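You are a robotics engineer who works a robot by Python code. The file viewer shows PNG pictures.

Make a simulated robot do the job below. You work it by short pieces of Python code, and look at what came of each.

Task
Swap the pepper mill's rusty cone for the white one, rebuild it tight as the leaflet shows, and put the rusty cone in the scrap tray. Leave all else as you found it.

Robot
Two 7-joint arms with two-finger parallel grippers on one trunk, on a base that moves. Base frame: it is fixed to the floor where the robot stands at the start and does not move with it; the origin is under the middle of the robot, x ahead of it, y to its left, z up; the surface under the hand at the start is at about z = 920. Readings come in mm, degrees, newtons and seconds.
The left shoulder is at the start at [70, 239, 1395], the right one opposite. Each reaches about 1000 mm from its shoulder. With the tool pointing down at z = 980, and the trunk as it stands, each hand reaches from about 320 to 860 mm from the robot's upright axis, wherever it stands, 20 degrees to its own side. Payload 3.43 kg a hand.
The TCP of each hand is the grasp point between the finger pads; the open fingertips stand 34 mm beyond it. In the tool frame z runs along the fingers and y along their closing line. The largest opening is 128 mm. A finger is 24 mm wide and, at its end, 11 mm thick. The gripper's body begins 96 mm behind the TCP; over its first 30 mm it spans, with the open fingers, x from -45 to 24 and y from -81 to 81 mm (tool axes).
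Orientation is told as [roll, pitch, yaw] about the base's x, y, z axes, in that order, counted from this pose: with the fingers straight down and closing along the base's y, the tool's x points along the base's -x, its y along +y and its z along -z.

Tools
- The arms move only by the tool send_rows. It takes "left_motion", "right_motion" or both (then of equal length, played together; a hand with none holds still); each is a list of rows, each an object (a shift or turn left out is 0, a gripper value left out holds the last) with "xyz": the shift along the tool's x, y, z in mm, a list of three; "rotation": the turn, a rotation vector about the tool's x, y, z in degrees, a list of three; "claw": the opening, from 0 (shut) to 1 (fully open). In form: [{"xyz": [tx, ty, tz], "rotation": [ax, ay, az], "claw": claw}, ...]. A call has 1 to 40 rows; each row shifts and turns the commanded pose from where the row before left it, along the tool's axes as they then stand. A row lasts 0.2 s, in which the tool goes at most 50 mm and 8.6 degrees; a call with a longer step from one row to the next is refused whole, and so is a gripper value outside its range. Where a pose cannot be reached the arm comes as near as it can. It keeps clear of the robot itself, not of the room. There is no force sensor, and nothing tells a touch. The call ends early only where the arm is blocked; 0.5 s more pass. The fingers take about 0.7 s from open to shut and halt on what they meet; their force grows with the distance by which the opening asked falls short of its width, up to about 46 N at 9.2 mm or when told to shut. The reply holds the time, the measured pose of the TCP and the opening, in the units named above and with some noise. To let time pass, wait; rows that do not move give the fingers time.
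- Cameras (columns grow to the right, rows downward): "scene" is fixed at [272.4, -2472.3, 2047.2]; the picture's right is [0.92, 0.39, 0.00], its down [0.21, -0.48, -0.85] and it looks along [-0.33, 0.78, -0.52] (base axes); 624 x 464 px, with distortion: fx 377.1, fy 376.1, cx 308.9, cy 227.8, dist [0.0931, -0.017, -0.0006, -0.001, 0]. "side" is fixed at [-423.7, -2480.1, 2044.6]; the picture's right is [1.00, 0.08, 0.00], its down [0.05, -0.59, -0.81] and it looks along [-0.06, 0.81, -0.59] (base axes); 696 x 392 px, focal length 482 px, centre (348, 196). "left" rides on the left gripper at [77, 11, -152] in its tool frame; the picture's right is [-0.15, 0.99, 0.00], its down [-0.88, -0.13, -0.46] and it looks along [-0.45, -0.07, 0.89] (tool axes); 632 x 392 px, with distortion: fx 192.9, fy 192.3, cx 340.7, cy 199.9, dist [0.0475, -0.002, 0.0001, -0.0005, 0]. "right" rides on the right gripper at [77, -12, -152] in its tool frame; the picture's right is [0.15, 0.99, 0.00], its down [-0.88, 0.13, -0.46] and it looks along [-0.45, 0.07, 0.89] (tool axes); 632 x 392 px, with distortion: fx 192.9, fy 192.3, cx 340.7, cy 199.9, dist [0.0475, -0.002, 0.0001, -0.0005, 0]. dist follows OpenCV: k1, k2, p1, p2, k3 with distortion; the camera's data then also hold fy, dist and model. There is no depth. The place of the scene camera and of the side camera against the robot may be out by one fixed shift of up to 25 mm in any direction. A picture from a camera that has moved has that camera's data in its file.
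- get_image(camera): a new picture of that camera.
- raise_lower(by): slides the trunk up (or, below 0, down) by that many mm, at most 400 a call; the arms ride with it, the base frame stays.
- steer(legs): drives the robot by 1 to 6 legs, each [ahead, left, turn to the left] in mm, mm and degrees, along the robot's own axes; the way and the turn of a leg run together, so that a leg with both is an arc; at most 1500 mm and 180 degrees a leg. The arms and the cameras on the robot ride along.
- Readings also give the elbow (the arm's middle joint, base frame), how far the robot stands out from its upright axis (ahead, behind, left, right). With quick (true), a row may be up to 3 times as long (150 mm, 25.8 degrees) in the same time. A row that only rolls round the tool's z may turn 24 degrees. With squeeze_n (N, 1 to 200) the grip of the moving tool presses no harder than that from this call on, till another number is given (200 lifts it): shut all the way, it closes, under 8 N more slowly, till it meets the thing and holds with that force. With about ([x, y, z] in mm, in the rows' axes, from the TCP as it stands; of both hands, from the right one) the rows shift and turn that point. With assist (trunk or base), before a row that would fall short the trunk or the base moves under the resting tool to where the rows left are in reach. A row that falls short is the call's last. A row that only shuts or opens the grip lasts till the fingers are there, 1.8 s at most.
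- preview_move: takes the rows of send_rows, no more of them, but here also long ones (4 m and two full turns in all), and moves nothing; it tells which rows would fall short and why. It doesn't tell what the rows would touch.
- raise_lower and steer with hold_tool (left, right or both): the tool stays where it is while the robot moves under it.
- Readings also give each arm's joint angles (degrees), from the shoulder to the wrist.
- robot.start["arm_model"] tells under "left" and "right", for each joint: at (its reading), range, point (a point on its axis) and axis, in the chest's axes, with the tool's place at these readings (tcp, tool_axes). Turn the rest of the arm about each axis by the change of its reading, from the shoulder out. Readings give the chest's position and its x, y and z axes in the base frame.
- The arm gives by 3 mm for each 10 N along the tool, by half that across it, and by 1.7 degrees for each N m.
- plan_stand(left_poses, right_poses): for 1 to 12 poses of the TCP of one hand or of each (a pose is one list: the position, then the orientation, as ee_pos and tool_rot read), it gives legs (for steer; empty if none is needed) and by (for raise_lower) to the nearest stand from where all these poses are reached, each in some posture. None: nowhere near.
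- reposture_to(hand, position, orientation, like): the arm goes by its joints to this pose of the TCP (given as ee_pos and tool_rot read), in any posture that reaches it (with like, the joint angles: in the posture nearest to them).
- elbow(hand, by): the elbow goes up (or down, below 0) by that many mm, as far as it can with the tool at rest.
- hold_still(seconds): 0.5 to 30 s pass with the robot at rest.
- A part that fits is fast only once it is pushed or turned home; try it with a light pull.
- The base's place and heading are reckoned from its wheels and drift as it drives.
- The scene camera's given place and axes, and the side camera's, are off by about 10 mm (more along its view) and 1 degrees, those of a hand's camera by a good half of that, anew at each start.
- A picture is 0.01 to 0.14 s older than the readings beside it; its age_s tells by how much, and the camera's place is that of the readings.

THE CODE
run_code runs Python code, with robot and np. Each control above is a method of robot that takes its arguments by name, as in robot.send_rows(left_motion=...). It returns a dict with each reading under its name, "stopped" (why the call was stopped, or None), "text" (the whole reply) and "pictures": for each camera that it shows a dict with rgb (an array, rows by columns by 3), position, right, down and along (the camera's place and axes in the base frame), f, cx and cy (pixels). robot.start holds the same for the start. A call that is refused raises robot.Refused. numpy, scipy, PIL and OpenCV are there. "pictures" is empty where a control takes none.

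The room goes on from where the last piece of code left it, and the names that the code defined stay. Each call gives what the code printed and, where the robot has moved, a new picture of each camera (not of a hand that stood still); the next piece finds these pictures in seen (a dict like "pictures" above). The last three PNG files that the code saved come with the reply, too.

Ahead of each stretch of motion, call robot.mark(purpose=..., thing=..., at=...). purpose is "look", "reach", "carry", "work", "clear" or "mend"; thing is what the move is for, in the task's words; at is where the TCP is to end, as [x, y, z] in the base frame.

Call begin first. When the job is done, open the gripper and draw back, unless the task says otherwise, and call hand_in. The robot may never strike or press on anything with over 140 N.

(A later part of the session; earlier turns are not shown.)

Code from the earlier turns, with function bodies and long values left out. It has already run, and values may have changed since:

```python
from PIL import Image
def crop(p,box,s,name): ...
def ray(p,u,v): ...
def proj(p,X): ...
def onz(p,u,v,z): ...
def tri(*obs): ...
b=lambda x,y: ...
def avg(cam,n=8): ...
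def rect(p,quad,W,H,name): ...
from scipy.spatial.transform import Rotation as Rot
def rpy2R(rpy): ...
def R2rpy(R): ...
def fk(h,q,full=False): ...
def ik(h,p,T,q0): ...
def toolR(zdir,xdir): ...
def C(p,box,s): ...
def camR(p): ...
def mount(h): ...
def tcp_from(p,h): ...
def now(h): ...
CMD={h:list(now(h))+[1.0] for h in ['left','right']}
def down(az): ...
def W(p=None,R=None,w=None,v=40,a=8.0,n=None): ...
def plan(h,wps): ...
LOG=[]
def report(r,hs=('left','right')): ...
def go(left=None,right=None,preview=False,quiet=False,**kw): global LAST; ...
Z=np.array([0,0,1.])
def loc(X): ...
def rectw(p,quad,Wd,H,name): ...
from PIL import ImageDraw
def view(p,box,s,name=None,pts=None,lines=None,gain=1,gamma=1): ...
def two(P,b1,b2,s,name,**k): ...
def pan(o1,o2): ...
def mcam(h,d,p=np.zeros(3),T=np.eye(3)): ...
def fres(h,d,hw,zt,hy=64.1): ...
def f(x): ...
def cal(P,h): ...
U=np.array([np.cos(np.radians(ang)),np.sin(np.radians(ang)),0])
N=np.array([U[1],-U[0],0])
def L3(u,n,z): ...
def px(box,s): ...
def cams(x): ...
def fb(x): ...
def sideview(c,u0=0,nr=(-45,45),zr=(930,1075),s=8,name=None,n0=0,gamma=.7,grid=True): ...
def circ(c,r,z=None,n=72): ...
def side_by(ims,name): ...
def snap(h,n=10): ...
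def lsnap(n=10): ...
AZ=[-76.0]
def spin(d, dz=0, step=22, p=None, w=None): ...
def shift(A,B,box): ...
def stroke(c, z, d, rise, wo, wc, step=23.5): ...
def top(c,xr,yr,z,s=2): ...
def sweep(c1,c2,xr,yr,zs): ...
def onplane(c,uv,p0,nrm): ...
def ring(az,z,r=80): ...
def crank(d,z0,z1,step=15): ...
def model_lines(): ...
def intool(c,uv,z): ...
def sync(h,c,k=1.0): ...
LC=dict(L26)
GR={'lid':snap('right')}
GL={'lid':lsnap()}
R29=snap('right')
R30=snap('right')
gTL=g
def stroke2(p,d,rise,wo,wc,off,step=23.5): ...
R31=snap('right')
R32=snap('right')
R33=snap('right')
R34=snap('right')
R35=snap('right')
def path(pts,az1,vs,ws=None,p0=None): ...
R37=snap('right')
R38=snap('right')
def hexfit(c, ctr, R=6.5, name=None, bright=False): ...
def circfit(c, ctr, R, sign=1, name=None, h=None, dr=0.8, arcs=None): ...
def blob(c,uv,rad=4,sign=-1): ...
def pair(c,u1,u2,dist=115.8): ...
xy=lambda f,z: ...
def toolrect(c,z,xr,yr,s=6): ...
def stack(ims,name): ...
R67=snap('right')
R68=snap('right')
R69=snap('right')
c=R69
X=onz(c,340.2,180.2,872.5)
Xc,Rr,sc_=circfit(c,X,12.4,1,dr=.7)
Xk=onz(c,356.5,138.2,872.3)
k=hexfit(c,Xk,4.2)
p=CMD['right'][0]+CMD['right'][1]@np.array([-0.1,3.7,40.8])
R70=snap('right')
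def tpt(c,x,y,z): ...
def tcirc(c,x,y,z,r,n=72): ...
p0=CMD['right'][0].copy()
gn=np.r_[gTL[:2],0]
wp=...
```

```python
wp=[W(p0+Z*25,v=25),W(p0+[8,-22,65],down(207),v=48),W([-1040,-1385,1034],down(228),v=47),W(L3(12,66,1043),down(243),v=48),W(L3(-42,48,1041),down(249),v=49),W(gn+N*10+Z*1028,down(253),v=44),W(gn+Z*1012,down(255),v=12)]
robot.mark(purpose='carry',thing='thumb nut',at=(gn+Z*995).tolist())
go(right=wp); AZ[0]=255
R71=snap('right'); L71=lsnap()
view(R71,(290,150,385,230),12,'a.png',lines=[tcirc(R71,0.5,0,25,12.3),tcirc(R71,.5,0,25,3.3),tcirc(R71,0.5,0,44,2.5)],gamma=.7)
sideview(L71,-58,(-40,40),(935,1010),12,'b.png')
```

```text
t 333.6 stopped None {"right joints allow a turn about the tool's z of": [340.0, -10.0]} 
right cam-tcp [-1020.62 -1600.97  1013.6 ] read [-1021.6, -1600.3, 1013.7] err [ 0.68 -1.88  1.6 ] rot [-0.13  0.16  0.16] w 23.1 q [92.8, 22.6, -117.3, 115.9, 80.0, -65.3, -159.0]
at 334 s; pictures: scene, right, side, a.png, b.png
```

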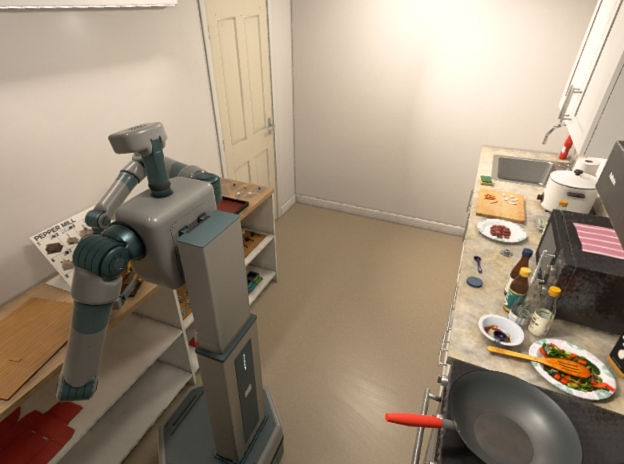

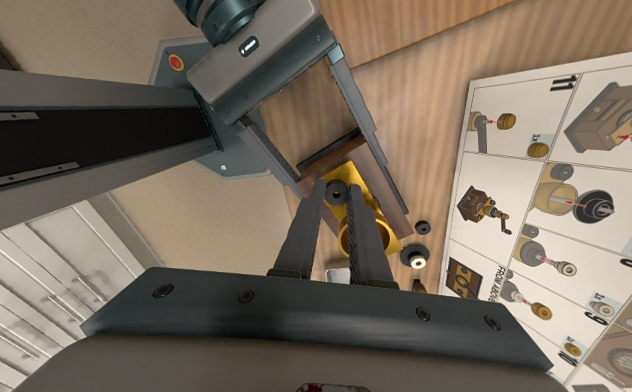

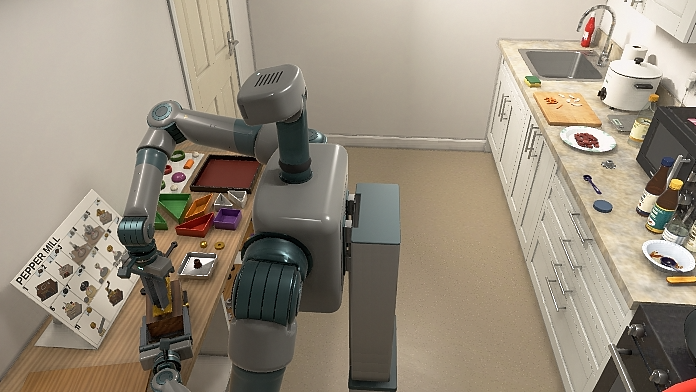

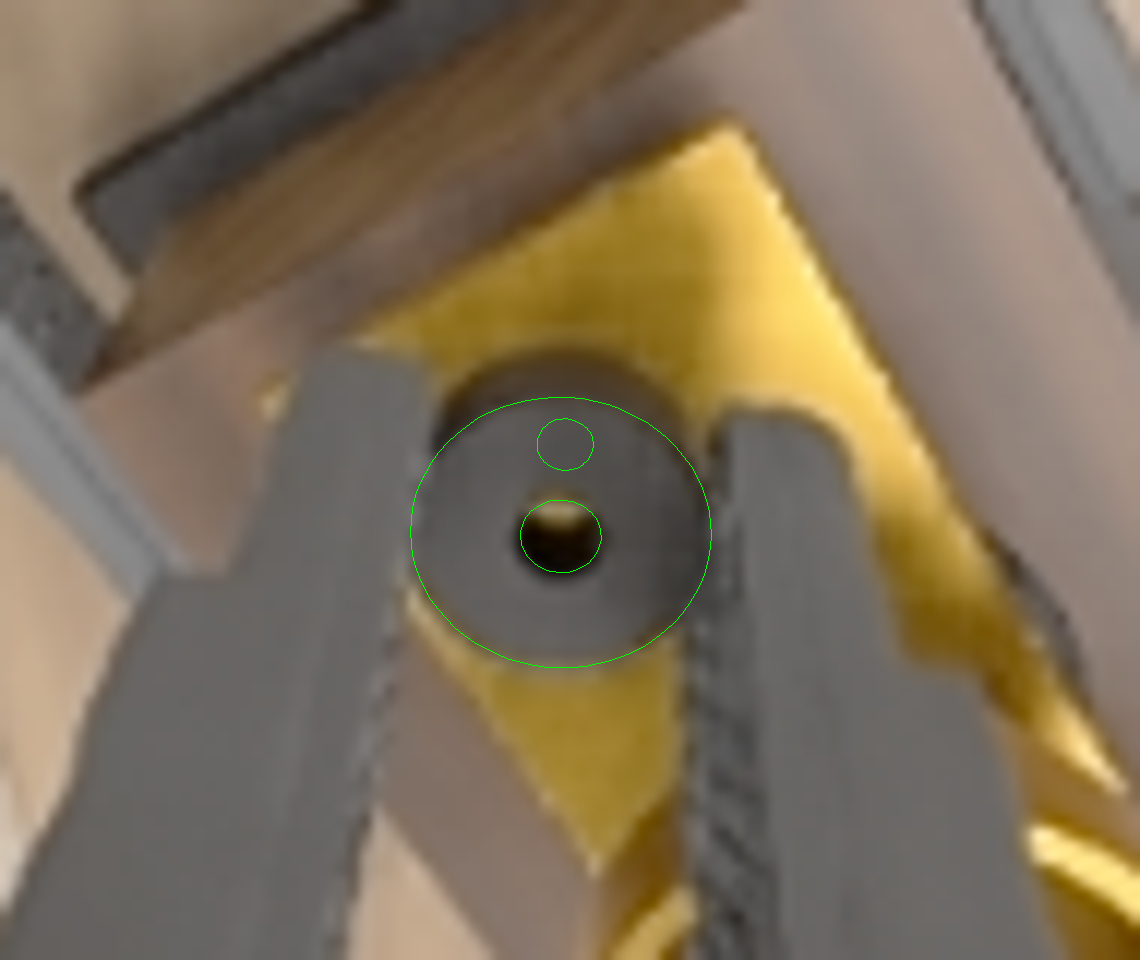

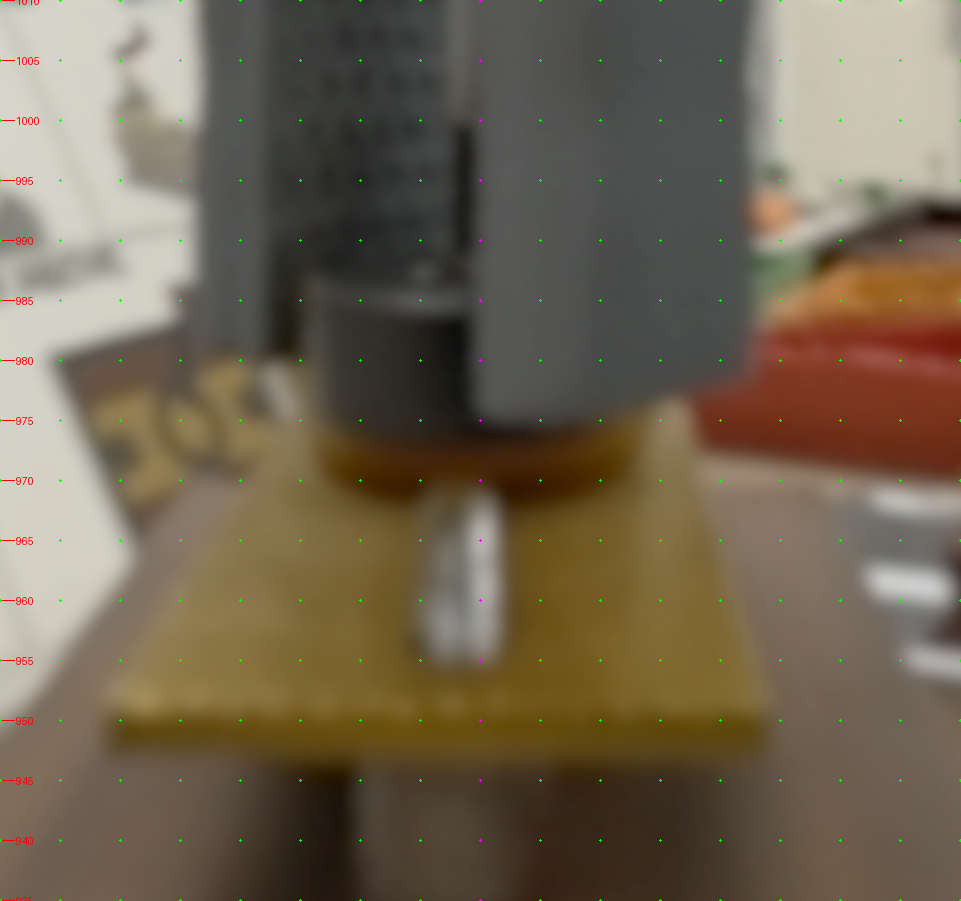

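```python
def planview(c,z,ur,nr,s=10,gamma=.8,marks=()):
    # level plane at height z, u to the right, -n upward
    a=rectw(c,[L3(ur[0],nr[0],z),L3(ur[1],nr[0],z),L3(ur[1],nr[1],z),L3(ur[0],nr[1],z)],int((ur[1]-ur[0])*s)+1,int((nr[1]-nr[0])*s)+1,None)
    im=Image.fromarray((255*(a/255.)**gamma).astype(np.uint8)); d=ImageDraw.Draw(im)
    for u in range(int(np.ceil(ur[0]/10))*10,int(ur[1])+1,10):
        for n in range(int(np.ceil(nr[0]/10))*10,int(nr[1])+1,10):
            X,Y=(u-ur[0])*s,(n-nr[0])*s; d.ellipse([X-1,Y-1,X+1,Y+1],fill=(0,255,0) if n else (255,0,255))
    for m in marks:
        l=loc(m); X,Y=(l[0]-ur[0])*s,(l[1]-nr[0])*s; d.line([X-8,Y,X+8,Y],fill=(255,0,0)); d.line([X,Y-8,X,Y+8],fill=(255,0,0))
    return im
for c in (R67,R68,R71): print(loc(c['tcp']))
z67=R67['tcp'][2]-58.6; z71=R71['tcp'][2]-(25+11+975.5-954.8)
print(z67,z71)
side_by([planview(R67,z67,(-85,-25),(-40,40),marks=[R67['tcp']]),planview(R71,z71,(-85,-25),(-40,40),marks=[R71['tcp']]),planview(R67,z67+12,(-85,-25),(-40,40))],'a.png')
```

```text
[  -0.14   -4.38 1014.64]
[  -0.01   -2.99 1012.18]
[ -55.33    0.44 1013.65]
956.0359854786723 956.9508444527215
at 334 s; pictures: a.png
```

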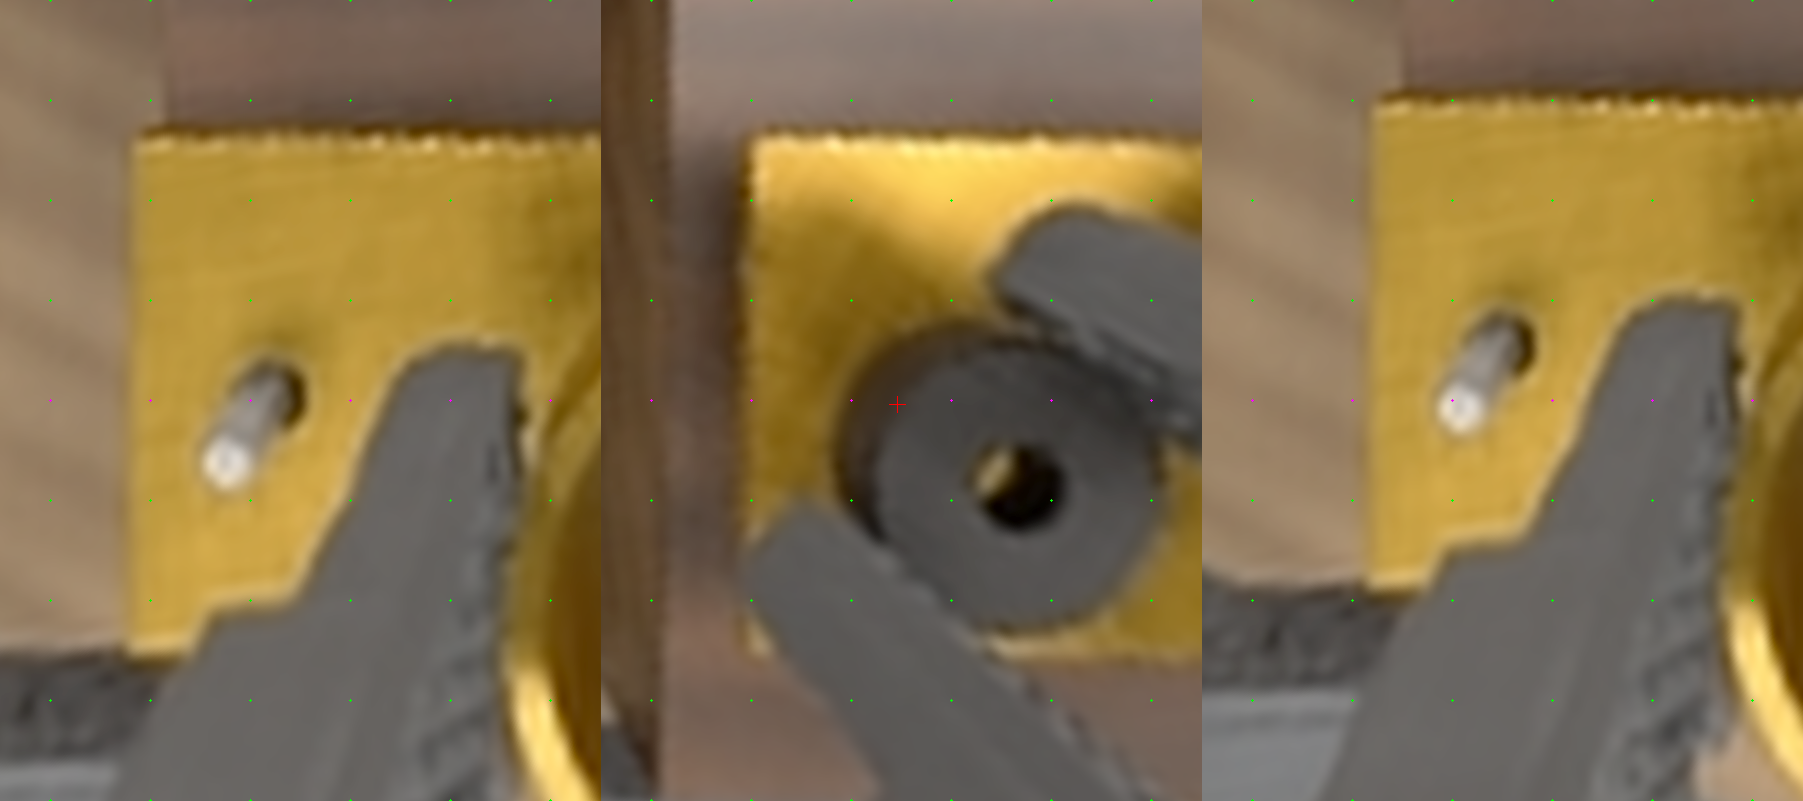

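```python
gn=gn-U*1.1+N*0.5
robot.mark(purpose='carry',thing='thumb nut',at=(gn+Z*997).tolist())
go(right=[W(gn+Z*1009,v=3),W(gn+Z*997,v=3)])
R72=snap('right'); L72=lsnap()
side_by([view(R72,(305,165,370,225),14,lines=[tcirc(R72,0.5,0,25,12.3),tcirc(R72,.5,0,25,3.3)],gamma=.7),sideview(L72,-58,(-35,35),(935,995),14)],'a.png')
```

```text
t 335.2 stopped None {"right joints allow a turn about the tool's z of": [350.0, -10.0]} 
right cam-tcp [-1019.86 -1601.79  1007.8 ] read [-1020.5, -1600.9, 1007.0] err [ 0.52 -1.92 10.8 ] rot [-0.32  0.46  0.12] w 23.1 q [92.0, 22.6, -117.6, 115.5, 78.8, -64.9, -158.8]
at 335 s; pictures: scene, right, side, a.png
```

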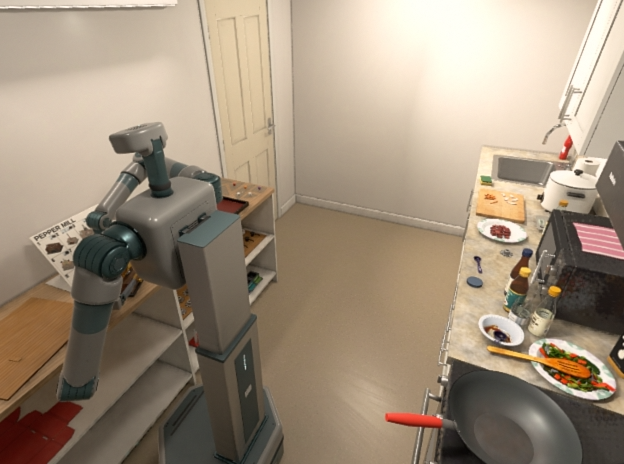

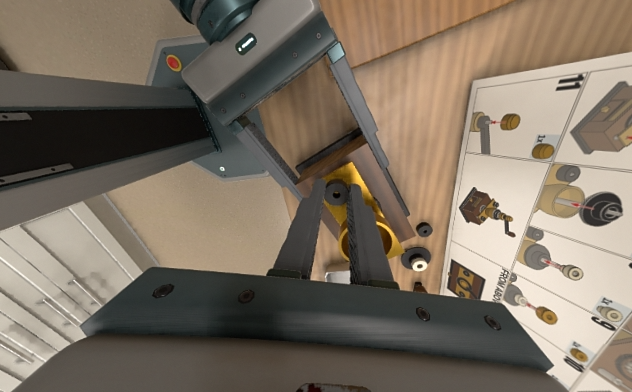

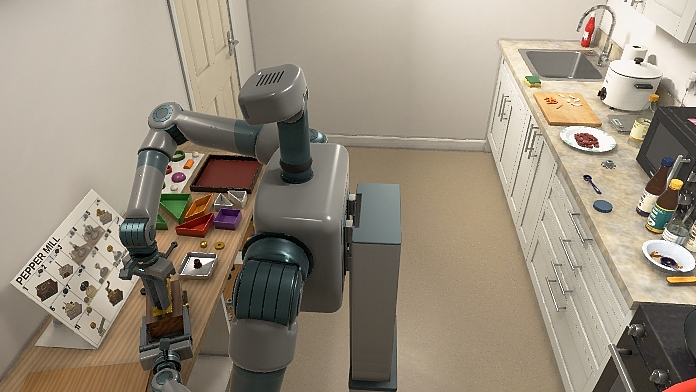

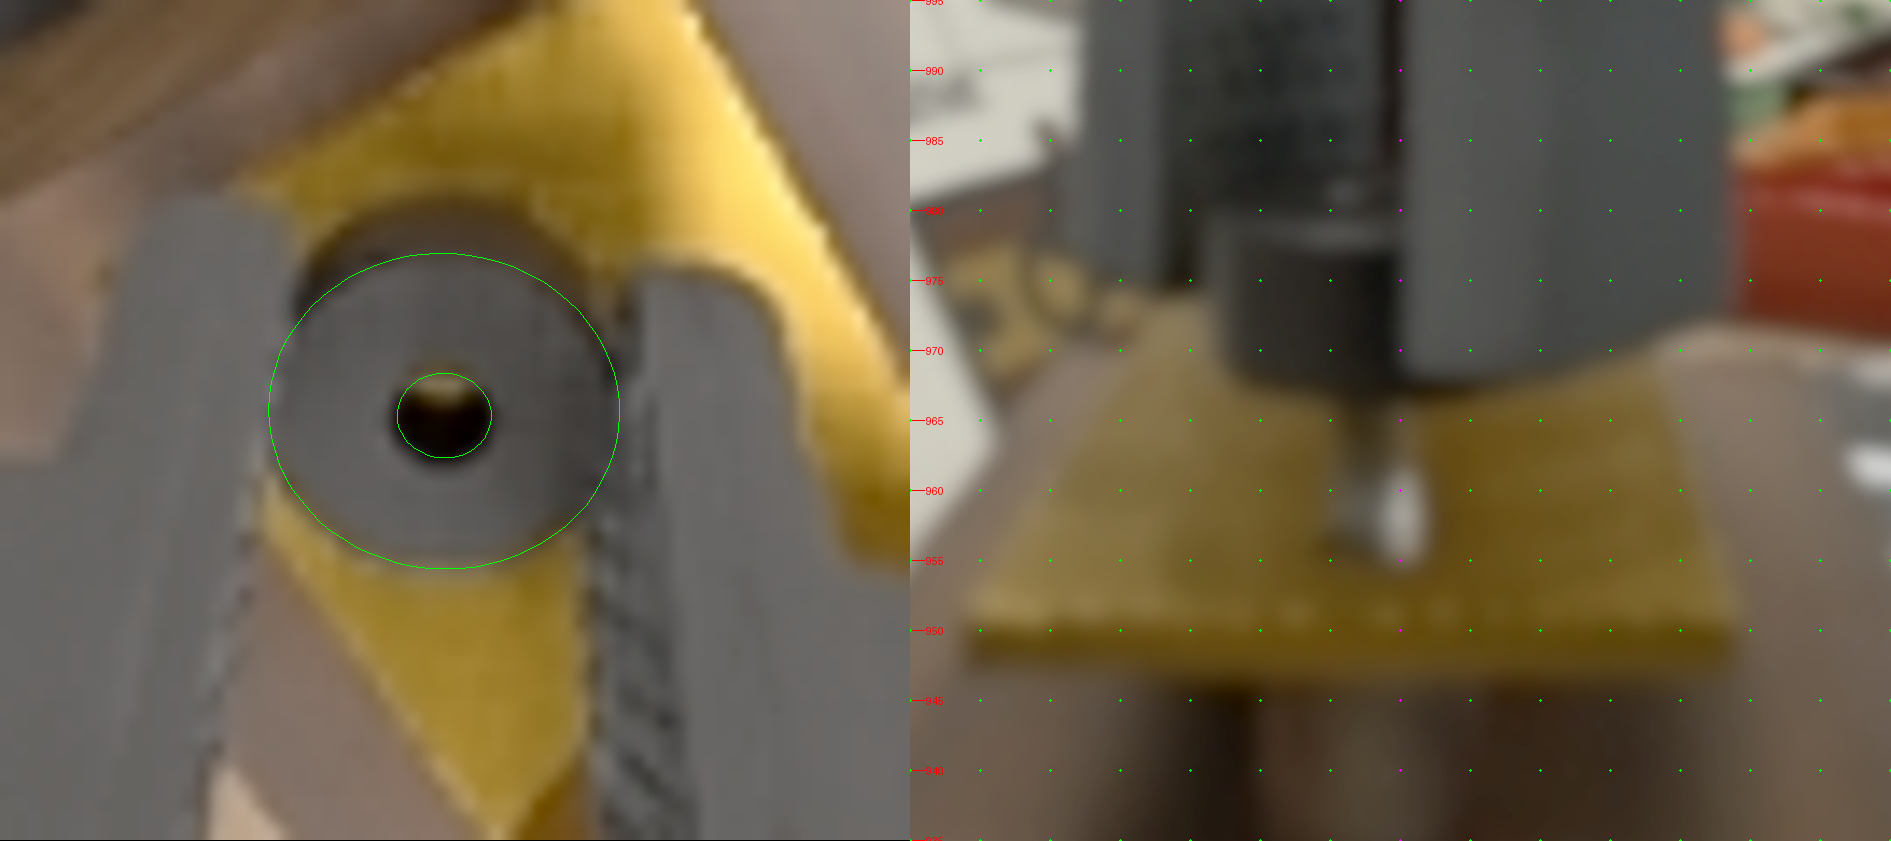

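```python
z72=R72['tcp'][2]-(25+11+969.3-954.8); print(loc(R72['tcp']))
side_by([planview(R67,z67,(-85,-25),(-40,40),marks=[R67['tcp']]),planview(R72,z72,(-85,-25),(-40,40),marks=[R72['tcp']]),planview(GR['tl'],GR['tl']['tcp'][2]-36,(-85,-25),(-40,40),marks=[GR['tl']['tcp']])],'a.png')
import re
names=[k for k,v in globals().items() if isinstance(v,dict) and 'rgb' in v and re.match(r'^[LR]\d+',k)]
print([(k,round(globals()[k].get('t',-1))) for k in names])
```

```text
[ -56.37    0.97 1007.4 ]
[('R1', -1), ('L1', -1), ('R2', -1), ('L2', -1), ('R3', -1), ('L3_', -1), ('R4', 27), ('L4', 27), ('R5', 30), ('L5', 27), ('R6', 34), ('L6', 34), ('R7', 37), ('L7', 37), ('R8', 39), ('L8', 39), ('R9', 40), ('L9', 40), ('R10', 47), ('L10', 47), ('R11', 55), ('L11', 55), ('R12', 62), ('L12', 62), ('R13', 70), ('L13', 70), ('R14', 71), ('L14', 71), ('R15', 75), ('L15', 75), ('R16', 81), ('L16', 81), ('R17', 85), ('L17', 85), ('R18', 93), ('L18', 93), ('R19', 100), ('L19', 100), ('R20', 103), ('L20', 103), ('R21', 106), ('L21', 106), ('R22', 111), ('L22', 111), ('R23', 116), ('L23', 116), ('R24', 120), ('L24', 120), ('R25', 124), ('L25', 124), ('R26', 129), ('L26', 129), ('R27', 133), ('L27', 129), ('R28', 136), ('L28', 129), ('R29', 142), ('L29', 129), ('R30', 148), ('L30', 129), ('R31', 163), ('R32', 170), ('R33', 178), ('R34', 179), ('R35', 186), ('R36', 191), ('R37', 198), ('R38', 204), ('R39', 238), ('R40', 242), ('L40', 129), ('R41', 246), ('L41', 129), ('R42', 250), ('L42', 129), ('R43', 254), ('L43', 129), ('R44', 258), ('L44', 129), ('R45', 262), ('L45', 129), ('R46', 266), ('L46', 129), ('R47', 270), ('L47', 129), ('R48', 272), ('L48', 129), ('R49', 276), ('R50', 282), ('R51', 289), ('L51', 129), ('R52', 291), ('L52', 129), ('R53', 292), ('L53', 129), ('R54', 295), ('L54', 129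), ('R55', 297), ('L55', 129), ('R56', 298), ('L56', 129), ('R57', 301), ('R58', 308), ('L58', 129), ('R59', 310), ('L59', 129), ('R60', 311), ('L60', 129), ('R61', 313), ('L61', 129), ('R62', 317), ('R63', 317), ('L63', 129), ('R64', 318), ('R65', 321), ('L65', 129), ('R66', 323), ('L66', 129), ('R67', 324), ('L67', 129), ('R68', 325), ('L68', 129), ('R69', 328), ('L69', 129), ('R70', 330), ('R71', 334), ('L71', 129), ('R72', 335), ('L72', 129)]
at 335 s; pictures: a.png
```

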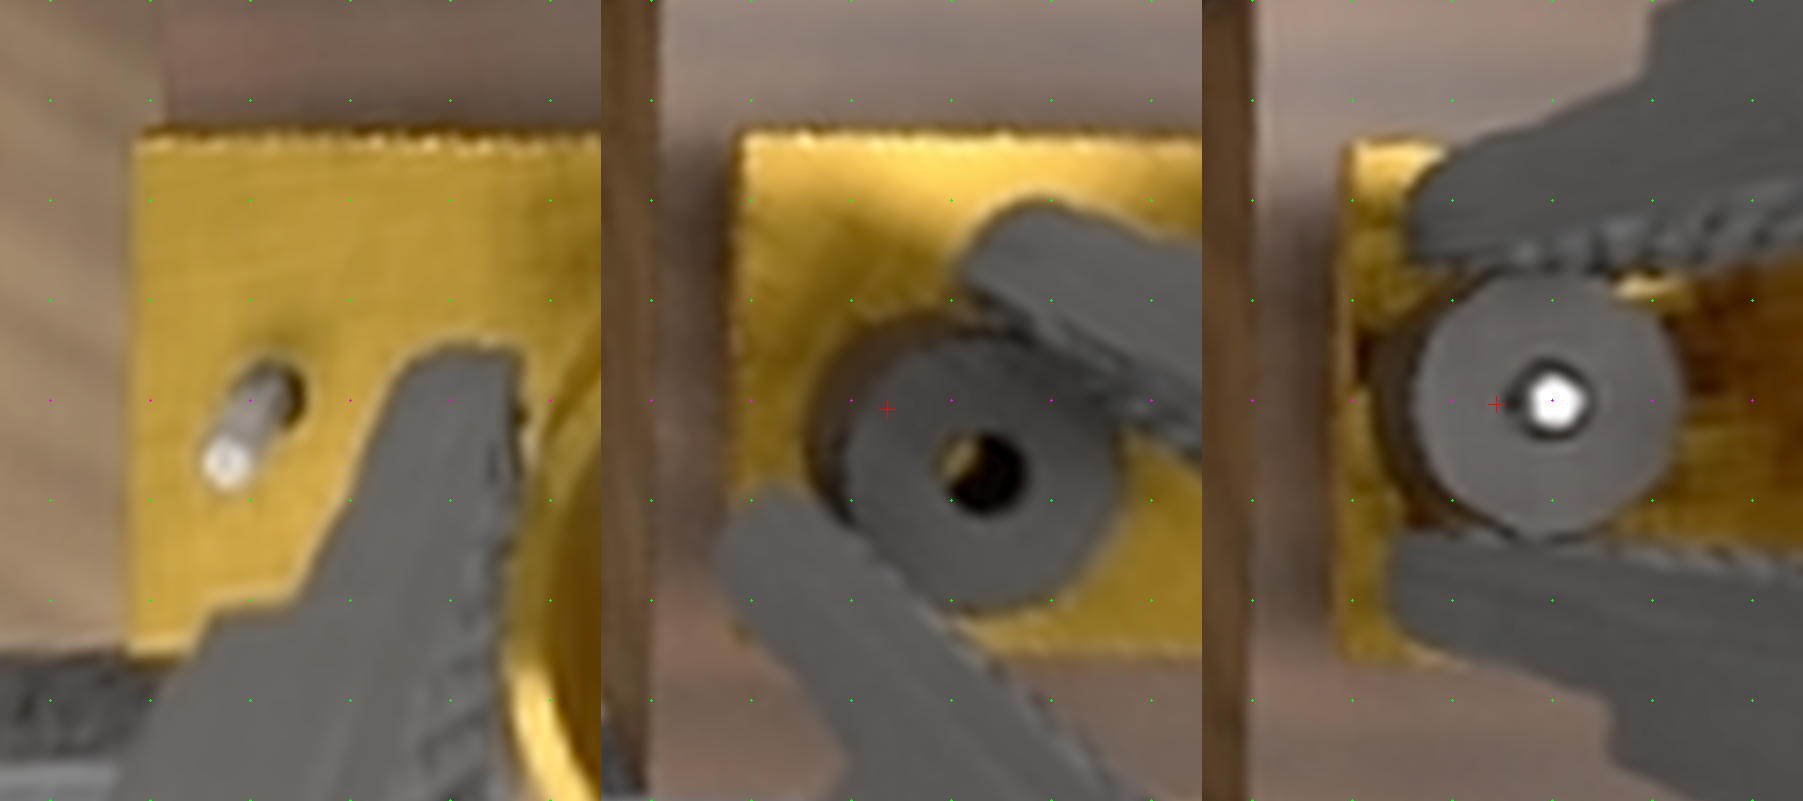

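```python
ims=[view(c,(320,175,355,215),9,gamma=.7,lines=[tcirc(c,0,0,25,3.3)]) for c in (R29,R30,R31,R33,R35,R72)]
side_by(ims,'a.png')
for c in (R29,R30,R31,R32,R33,R34,R35,R37,R38): print(round(c['t']),loc(c['tcp']),loc(c['cmd'][0]),round(np.degrees(np.arctan2(c['T'][1,0],c['T'][0,0]))))
others=[k for k,v in globals().items() if isinstance(v,(list,dict)) and not k.startswith('_') and k not in names]
print(others)
for t,c,tx in LOG:
    p,R,cl=c['right']
    if 130<t<156: print(round(t,1),np.round(p,1),round(np.degrees(np.arctan2(R[1,0],R[0,0])),1),round(float(cl)*128,1))
```

```text
142 [ -56.66   -2.94 1019.76] [ -54.8   -1.5 1018. ] -68
148 [-55.24   0.37 992.53] [-53.85   0.93 992.  ] -103
163 [-54.44   0.75 993.54] [-53.85   0.93 995.7 ] -103
170 [-54.9    0.97 995.57] [-53.85   0.93 996.7 ] -103
178 [-54.16   1.52 995.96] [-53.85   0.93 997.8 ] -103
179 [-54.21   1.27 995.93] [ -53.85    0.93 1000.3 ] -103
186 [-54.92   1.02 998.52] [-53.85   0.93 998.1 ] -103
198 [  61.35   -1.71 1018.1 ] [  61.2   -1.5 1018. ] -67
204 [ 58.56   0.36 993.09] [ 60.34   1.33 992.71] -117
['seen', 'c', 'r', 'P_scene', 'P_side', 'pts', 'A_scene', 'A_side', 'AM', 'P', 'e', 'P0', 'S', 's', 'ps', 'CMD', 'LOG', 'lw', 'rw', 'LAST', 'obs', 'LEAF', 'Ls', 'FO', 'INTR', 'D', 'V', 'OB', 'vk', 'ok', 'VP', 'cs', 'sb', 'PT', 'CS', 'LC', 'AZ', 'Lk', 'BX', 'c1', 'c2', 'PK', 'RP', 'PA', 'As', 'Ac', 'GR', 'GL', 'Ls_', 'Rs', 'ims', 'bc', 'H0', 'H42', 'H1', 'sc', 'H', 'wp', 'names']
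131.1 [-1046.9 -1549.6  1035.7] -64.7 12.0
132.8 [-1046.9 -1549.6  1069.7] -64.7 12.0
136.5 [-1150.  -1392.    904.3] -64.7 12.0
138.0 [-1150. -1392.   960.] -64.7 44.0
141.6 [-1023.1 -1601.   1018. ] -68.0 36.0
143.5 [-1021.3 -1599.1   990.5] -68.0 10.0
147.5 [-1021.3 -1599.1   992. ] -103.0 10.0
155.1 [-1021.3 -1599.1   994.7] -103.0 10.0
at 335 s; pictures: a.png
```

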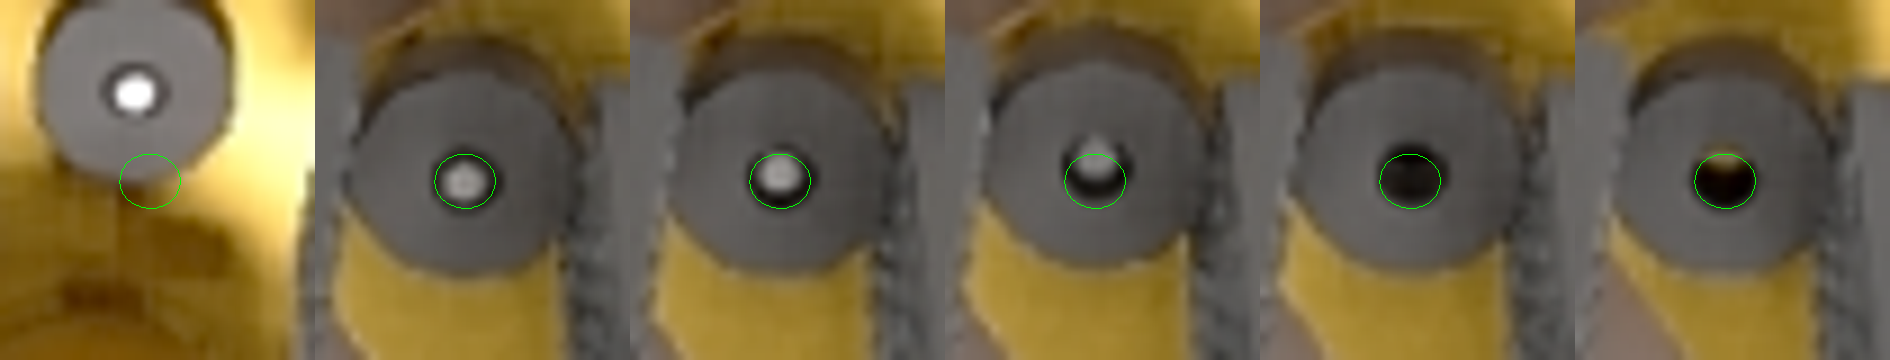

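```python
g0=gn.copy(); gn=gn-U*0.9-N*0.4
robot.mark(purpose='mend',thing='thumb nut',at=(gn+Z*1002).tolist())
go(right=[W(g0+Z*1006.5,v=5),W(gn+Z*1006.5),W(gn+Z*1002,v=1.5)])
R73=snap('right'); L73=lsnap(); print(loc(R73['tcp']))
side_by([view(R73,(305,165,370,225),14,lines=[tcirc(R73,0.5,0,25,12.3),tcirc(R73,.5,0,25,3.3)],gamma=.7),sideview(L73,-58,(-35,35),(935,995),14)],'a.png')
```

```text
t 336.9 stopped None {"right joints allow a turn about the tool's z of": [340.0, -10.0]} 
right cam-tcp [-1019.58 -1603.08  1001.5 ] read [-1020.8, -1602.0, 1002.2] err [ 0.78 -2.22 -0.5 ] rot [-0.2   0.21  0.03] w 23.1 q [91.5, 22.4, -117.7, 115.4, 78.5, -64.8, -158.6]
[ -57.44    0.46 1001.85]
at 337 s; pictures: scene, right, side, a.png
```

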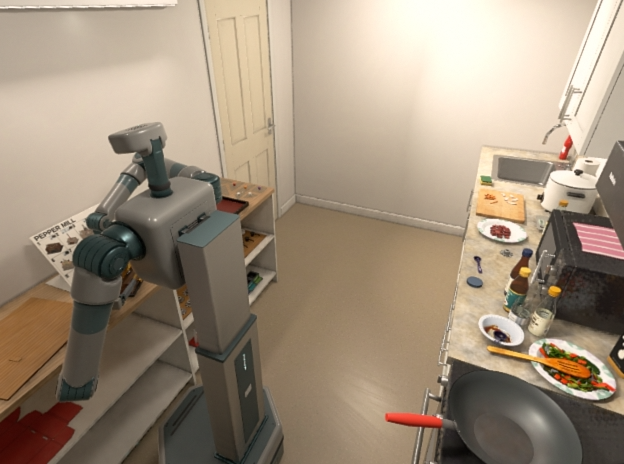

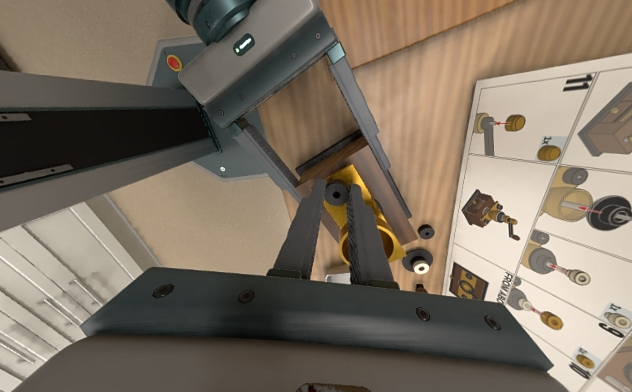

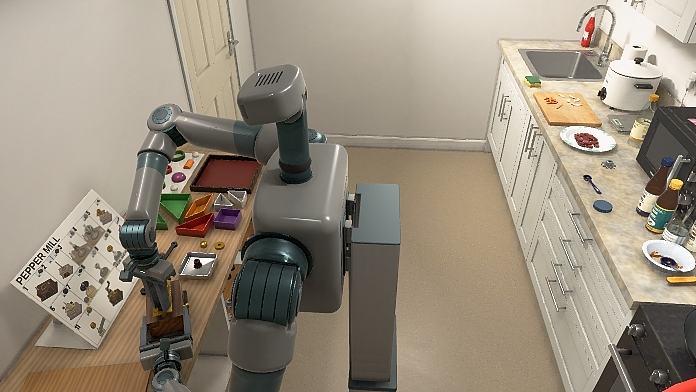

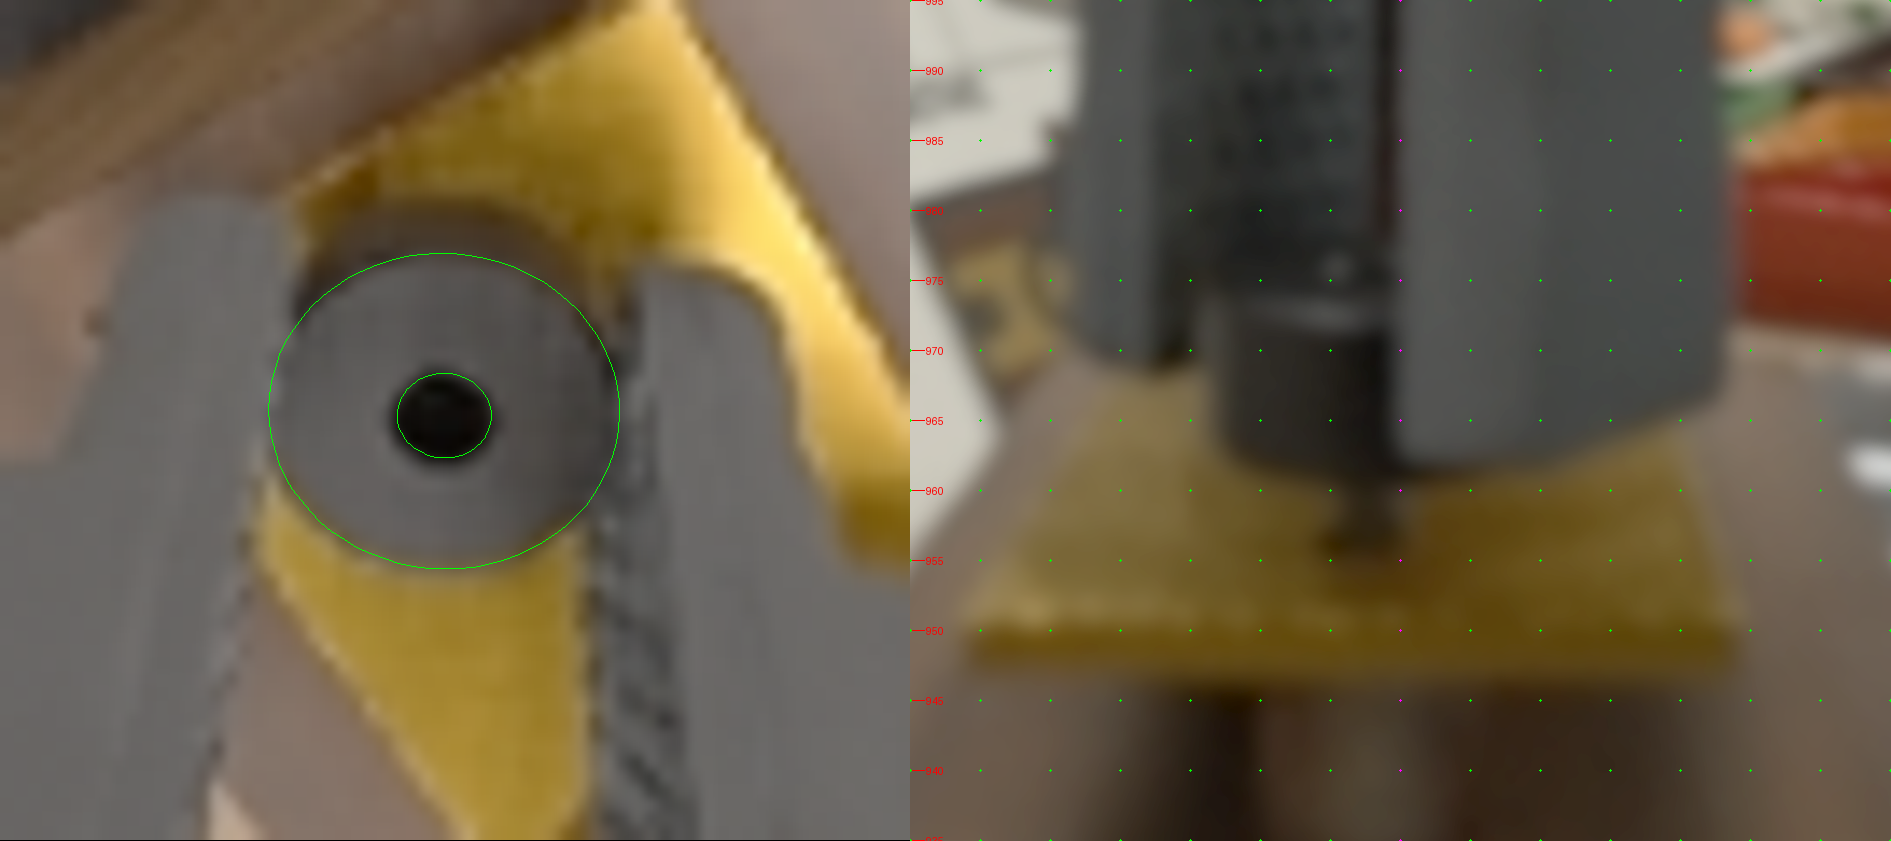

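```python
robot.mark(purpose='work',thing='thumb nut',at=(gn+Z*995.5).tolist())
go(right=[W(gn+Z*996.5,v=2)])
R74=snap('right'); L74=lsnap()
go(right=spin(-325,dz=-.8,step=20))
R75=snap('right'); L75=lsnap(); print(loc(R74['tcp']),loc(R75['tcp']))
side_by([sideview(L74,-58,(-35,35),(935,995),14),sideview(L75,-58,(-35,35),(935,995),14)],'a.png')
side_by([view(c,(305,165,370,225),14,lines=[tcirc(c,0.5,0,25,12.3),tcirc(c,.5,0,25,3.3)],gamma=.7) for c in (R74,R75)],'b.png')
```

```text
t 337.7 stopped None {"right joints allow a turn about the tool's z of": [340.0, -10.0]} 
right cam-tcp [-1019.24 -1603.88   998.73] read [-1021.0, -1602.6, 999.4] err [ 1.11 -3.02  2.23] rot [-0.25  0.28  0.16] w 23.1 q [91.2, 22.3, -117.8, 115.1, 78.2, -64.7, -158.6]
t 341.7 stopped None {"right joints allow a turn about the tool's z of": [30.0, -340.0]} 
right cam-tcp [-1020.23 -1602.59   998.26] read [-1019.8, -1601.8, 997.8] err [ 0.12 -1.74  2.56] rot [0.09 0.09 0.22] w 23.1 q [65.1, 26.8, -85.2, 114.5, 66.8, -93.1, 157.1]
[-58.11   0.22 999.06] [-57.21   0.76 998.03]
at 342 s; pictures: scene, right, side, a.png, b.png
```

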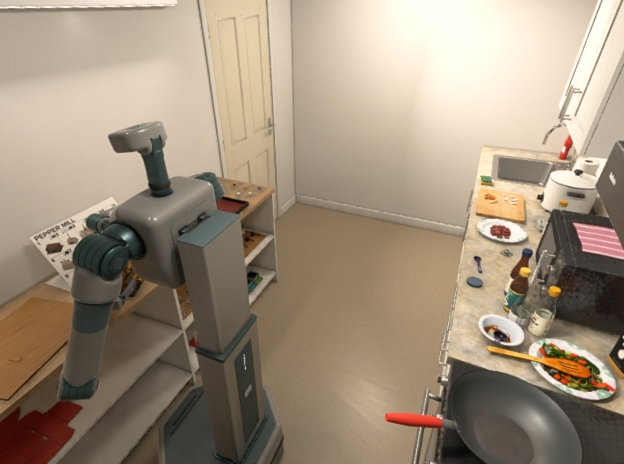

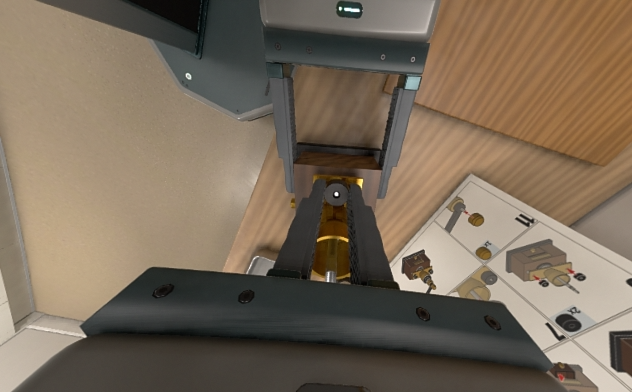

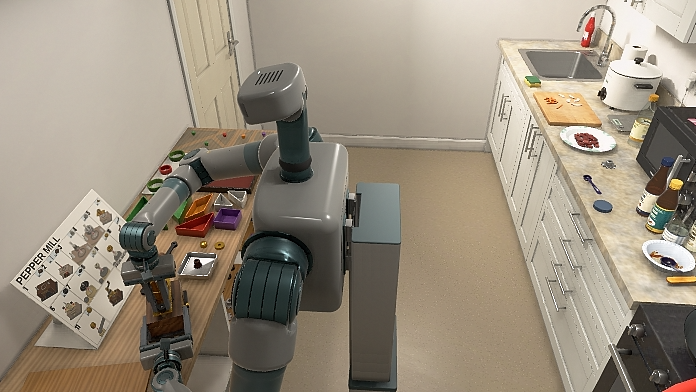

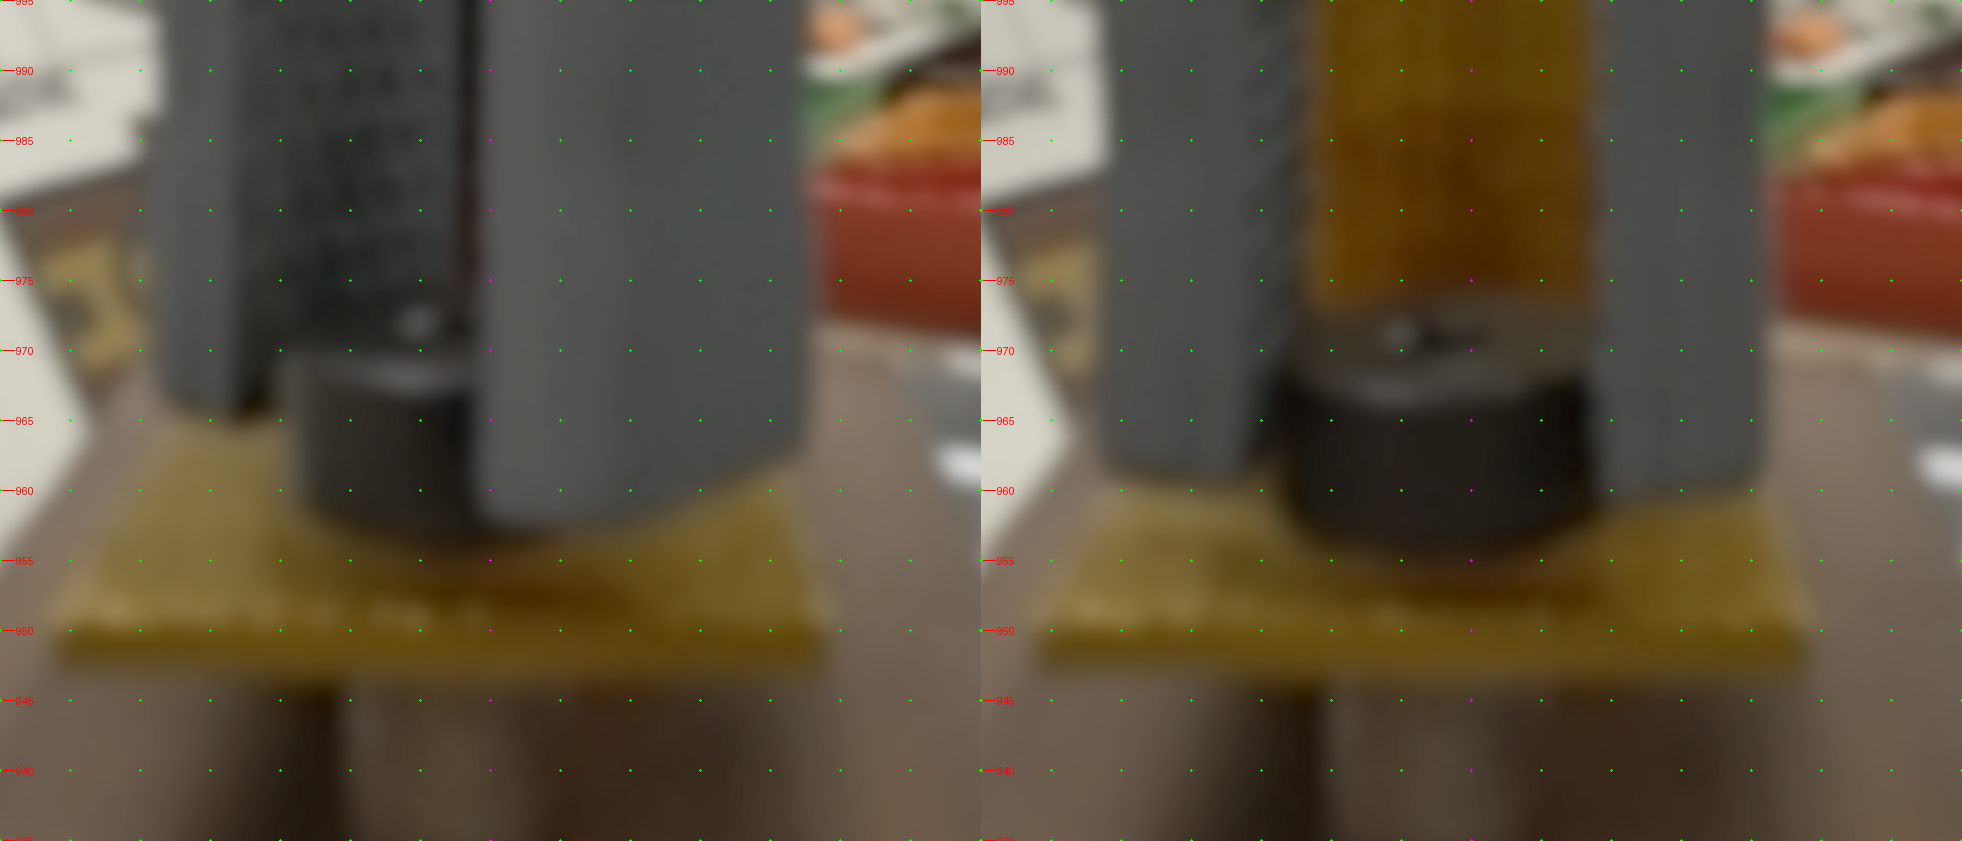

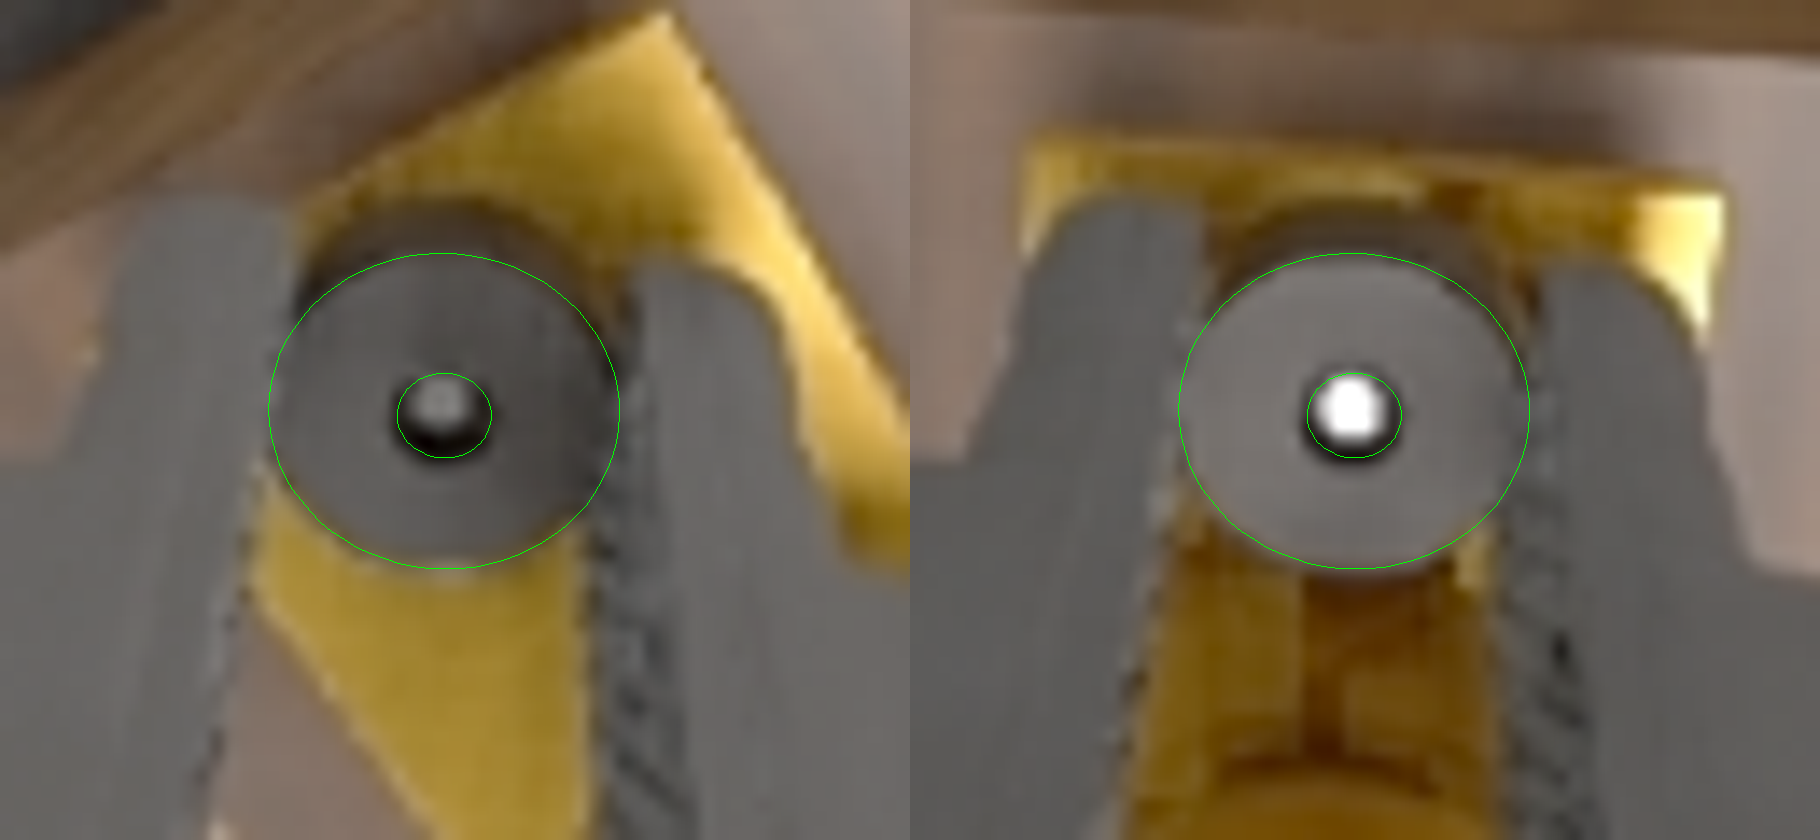

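```python
def yawlag(h='right',n=6):
    out=[]
    for i in range(n):
        P=robot.get_image(camera=h)['pictures'][h]; p,T=tcp_from(P,h)
        out.append(np.degrees(Rot.from_matrix(T@CMD[h][1].T).as_rotvec())[2])
    return round(float(np.mean(out)),2)
Ln=[L75]; Rn=[R75]
for k in range(3):
    p=CMD['right'][0].copy()
    go(right=stroke2(p,-325,-.75,29.8,10,-U*.5),quiet=True)
    Rn.append(snap('right')); Ln.append(lsnap()); lag=yawlag()
    print(k,LAST['stopped'],loc(Rn[-1]['tcp']),loc(CMD['right'][0]),'lag',lag,'w',LAST['right_gripper_width'])
    if lag>.7: break
side_by([sideview(l,-58,(-16,12),(942,980),14) for l in Ln+[dict(LC,rgb=GL['tl']['rgb'])]],'a.png')
side_by([view(c,(320,175,355,215),11,gamma=.7) for c in Rn+[GR['tl']]],'b.png')
```

```text
0 None [-57.72   0.65 996.83] [-55.85   1.03 994.95] lag -0.18 w 22.8
1 None [-55.98  -0.11 994.3 ] [-55.85   1.03 994.2 ] lag 0.08 w 22.9
2 None [-57.14  -0.09 993.25] [-55.85   1.03 993.45] lag -0.08 w 23.3
at 364 s; pictures: scene, right, side, a.png, b.png
```

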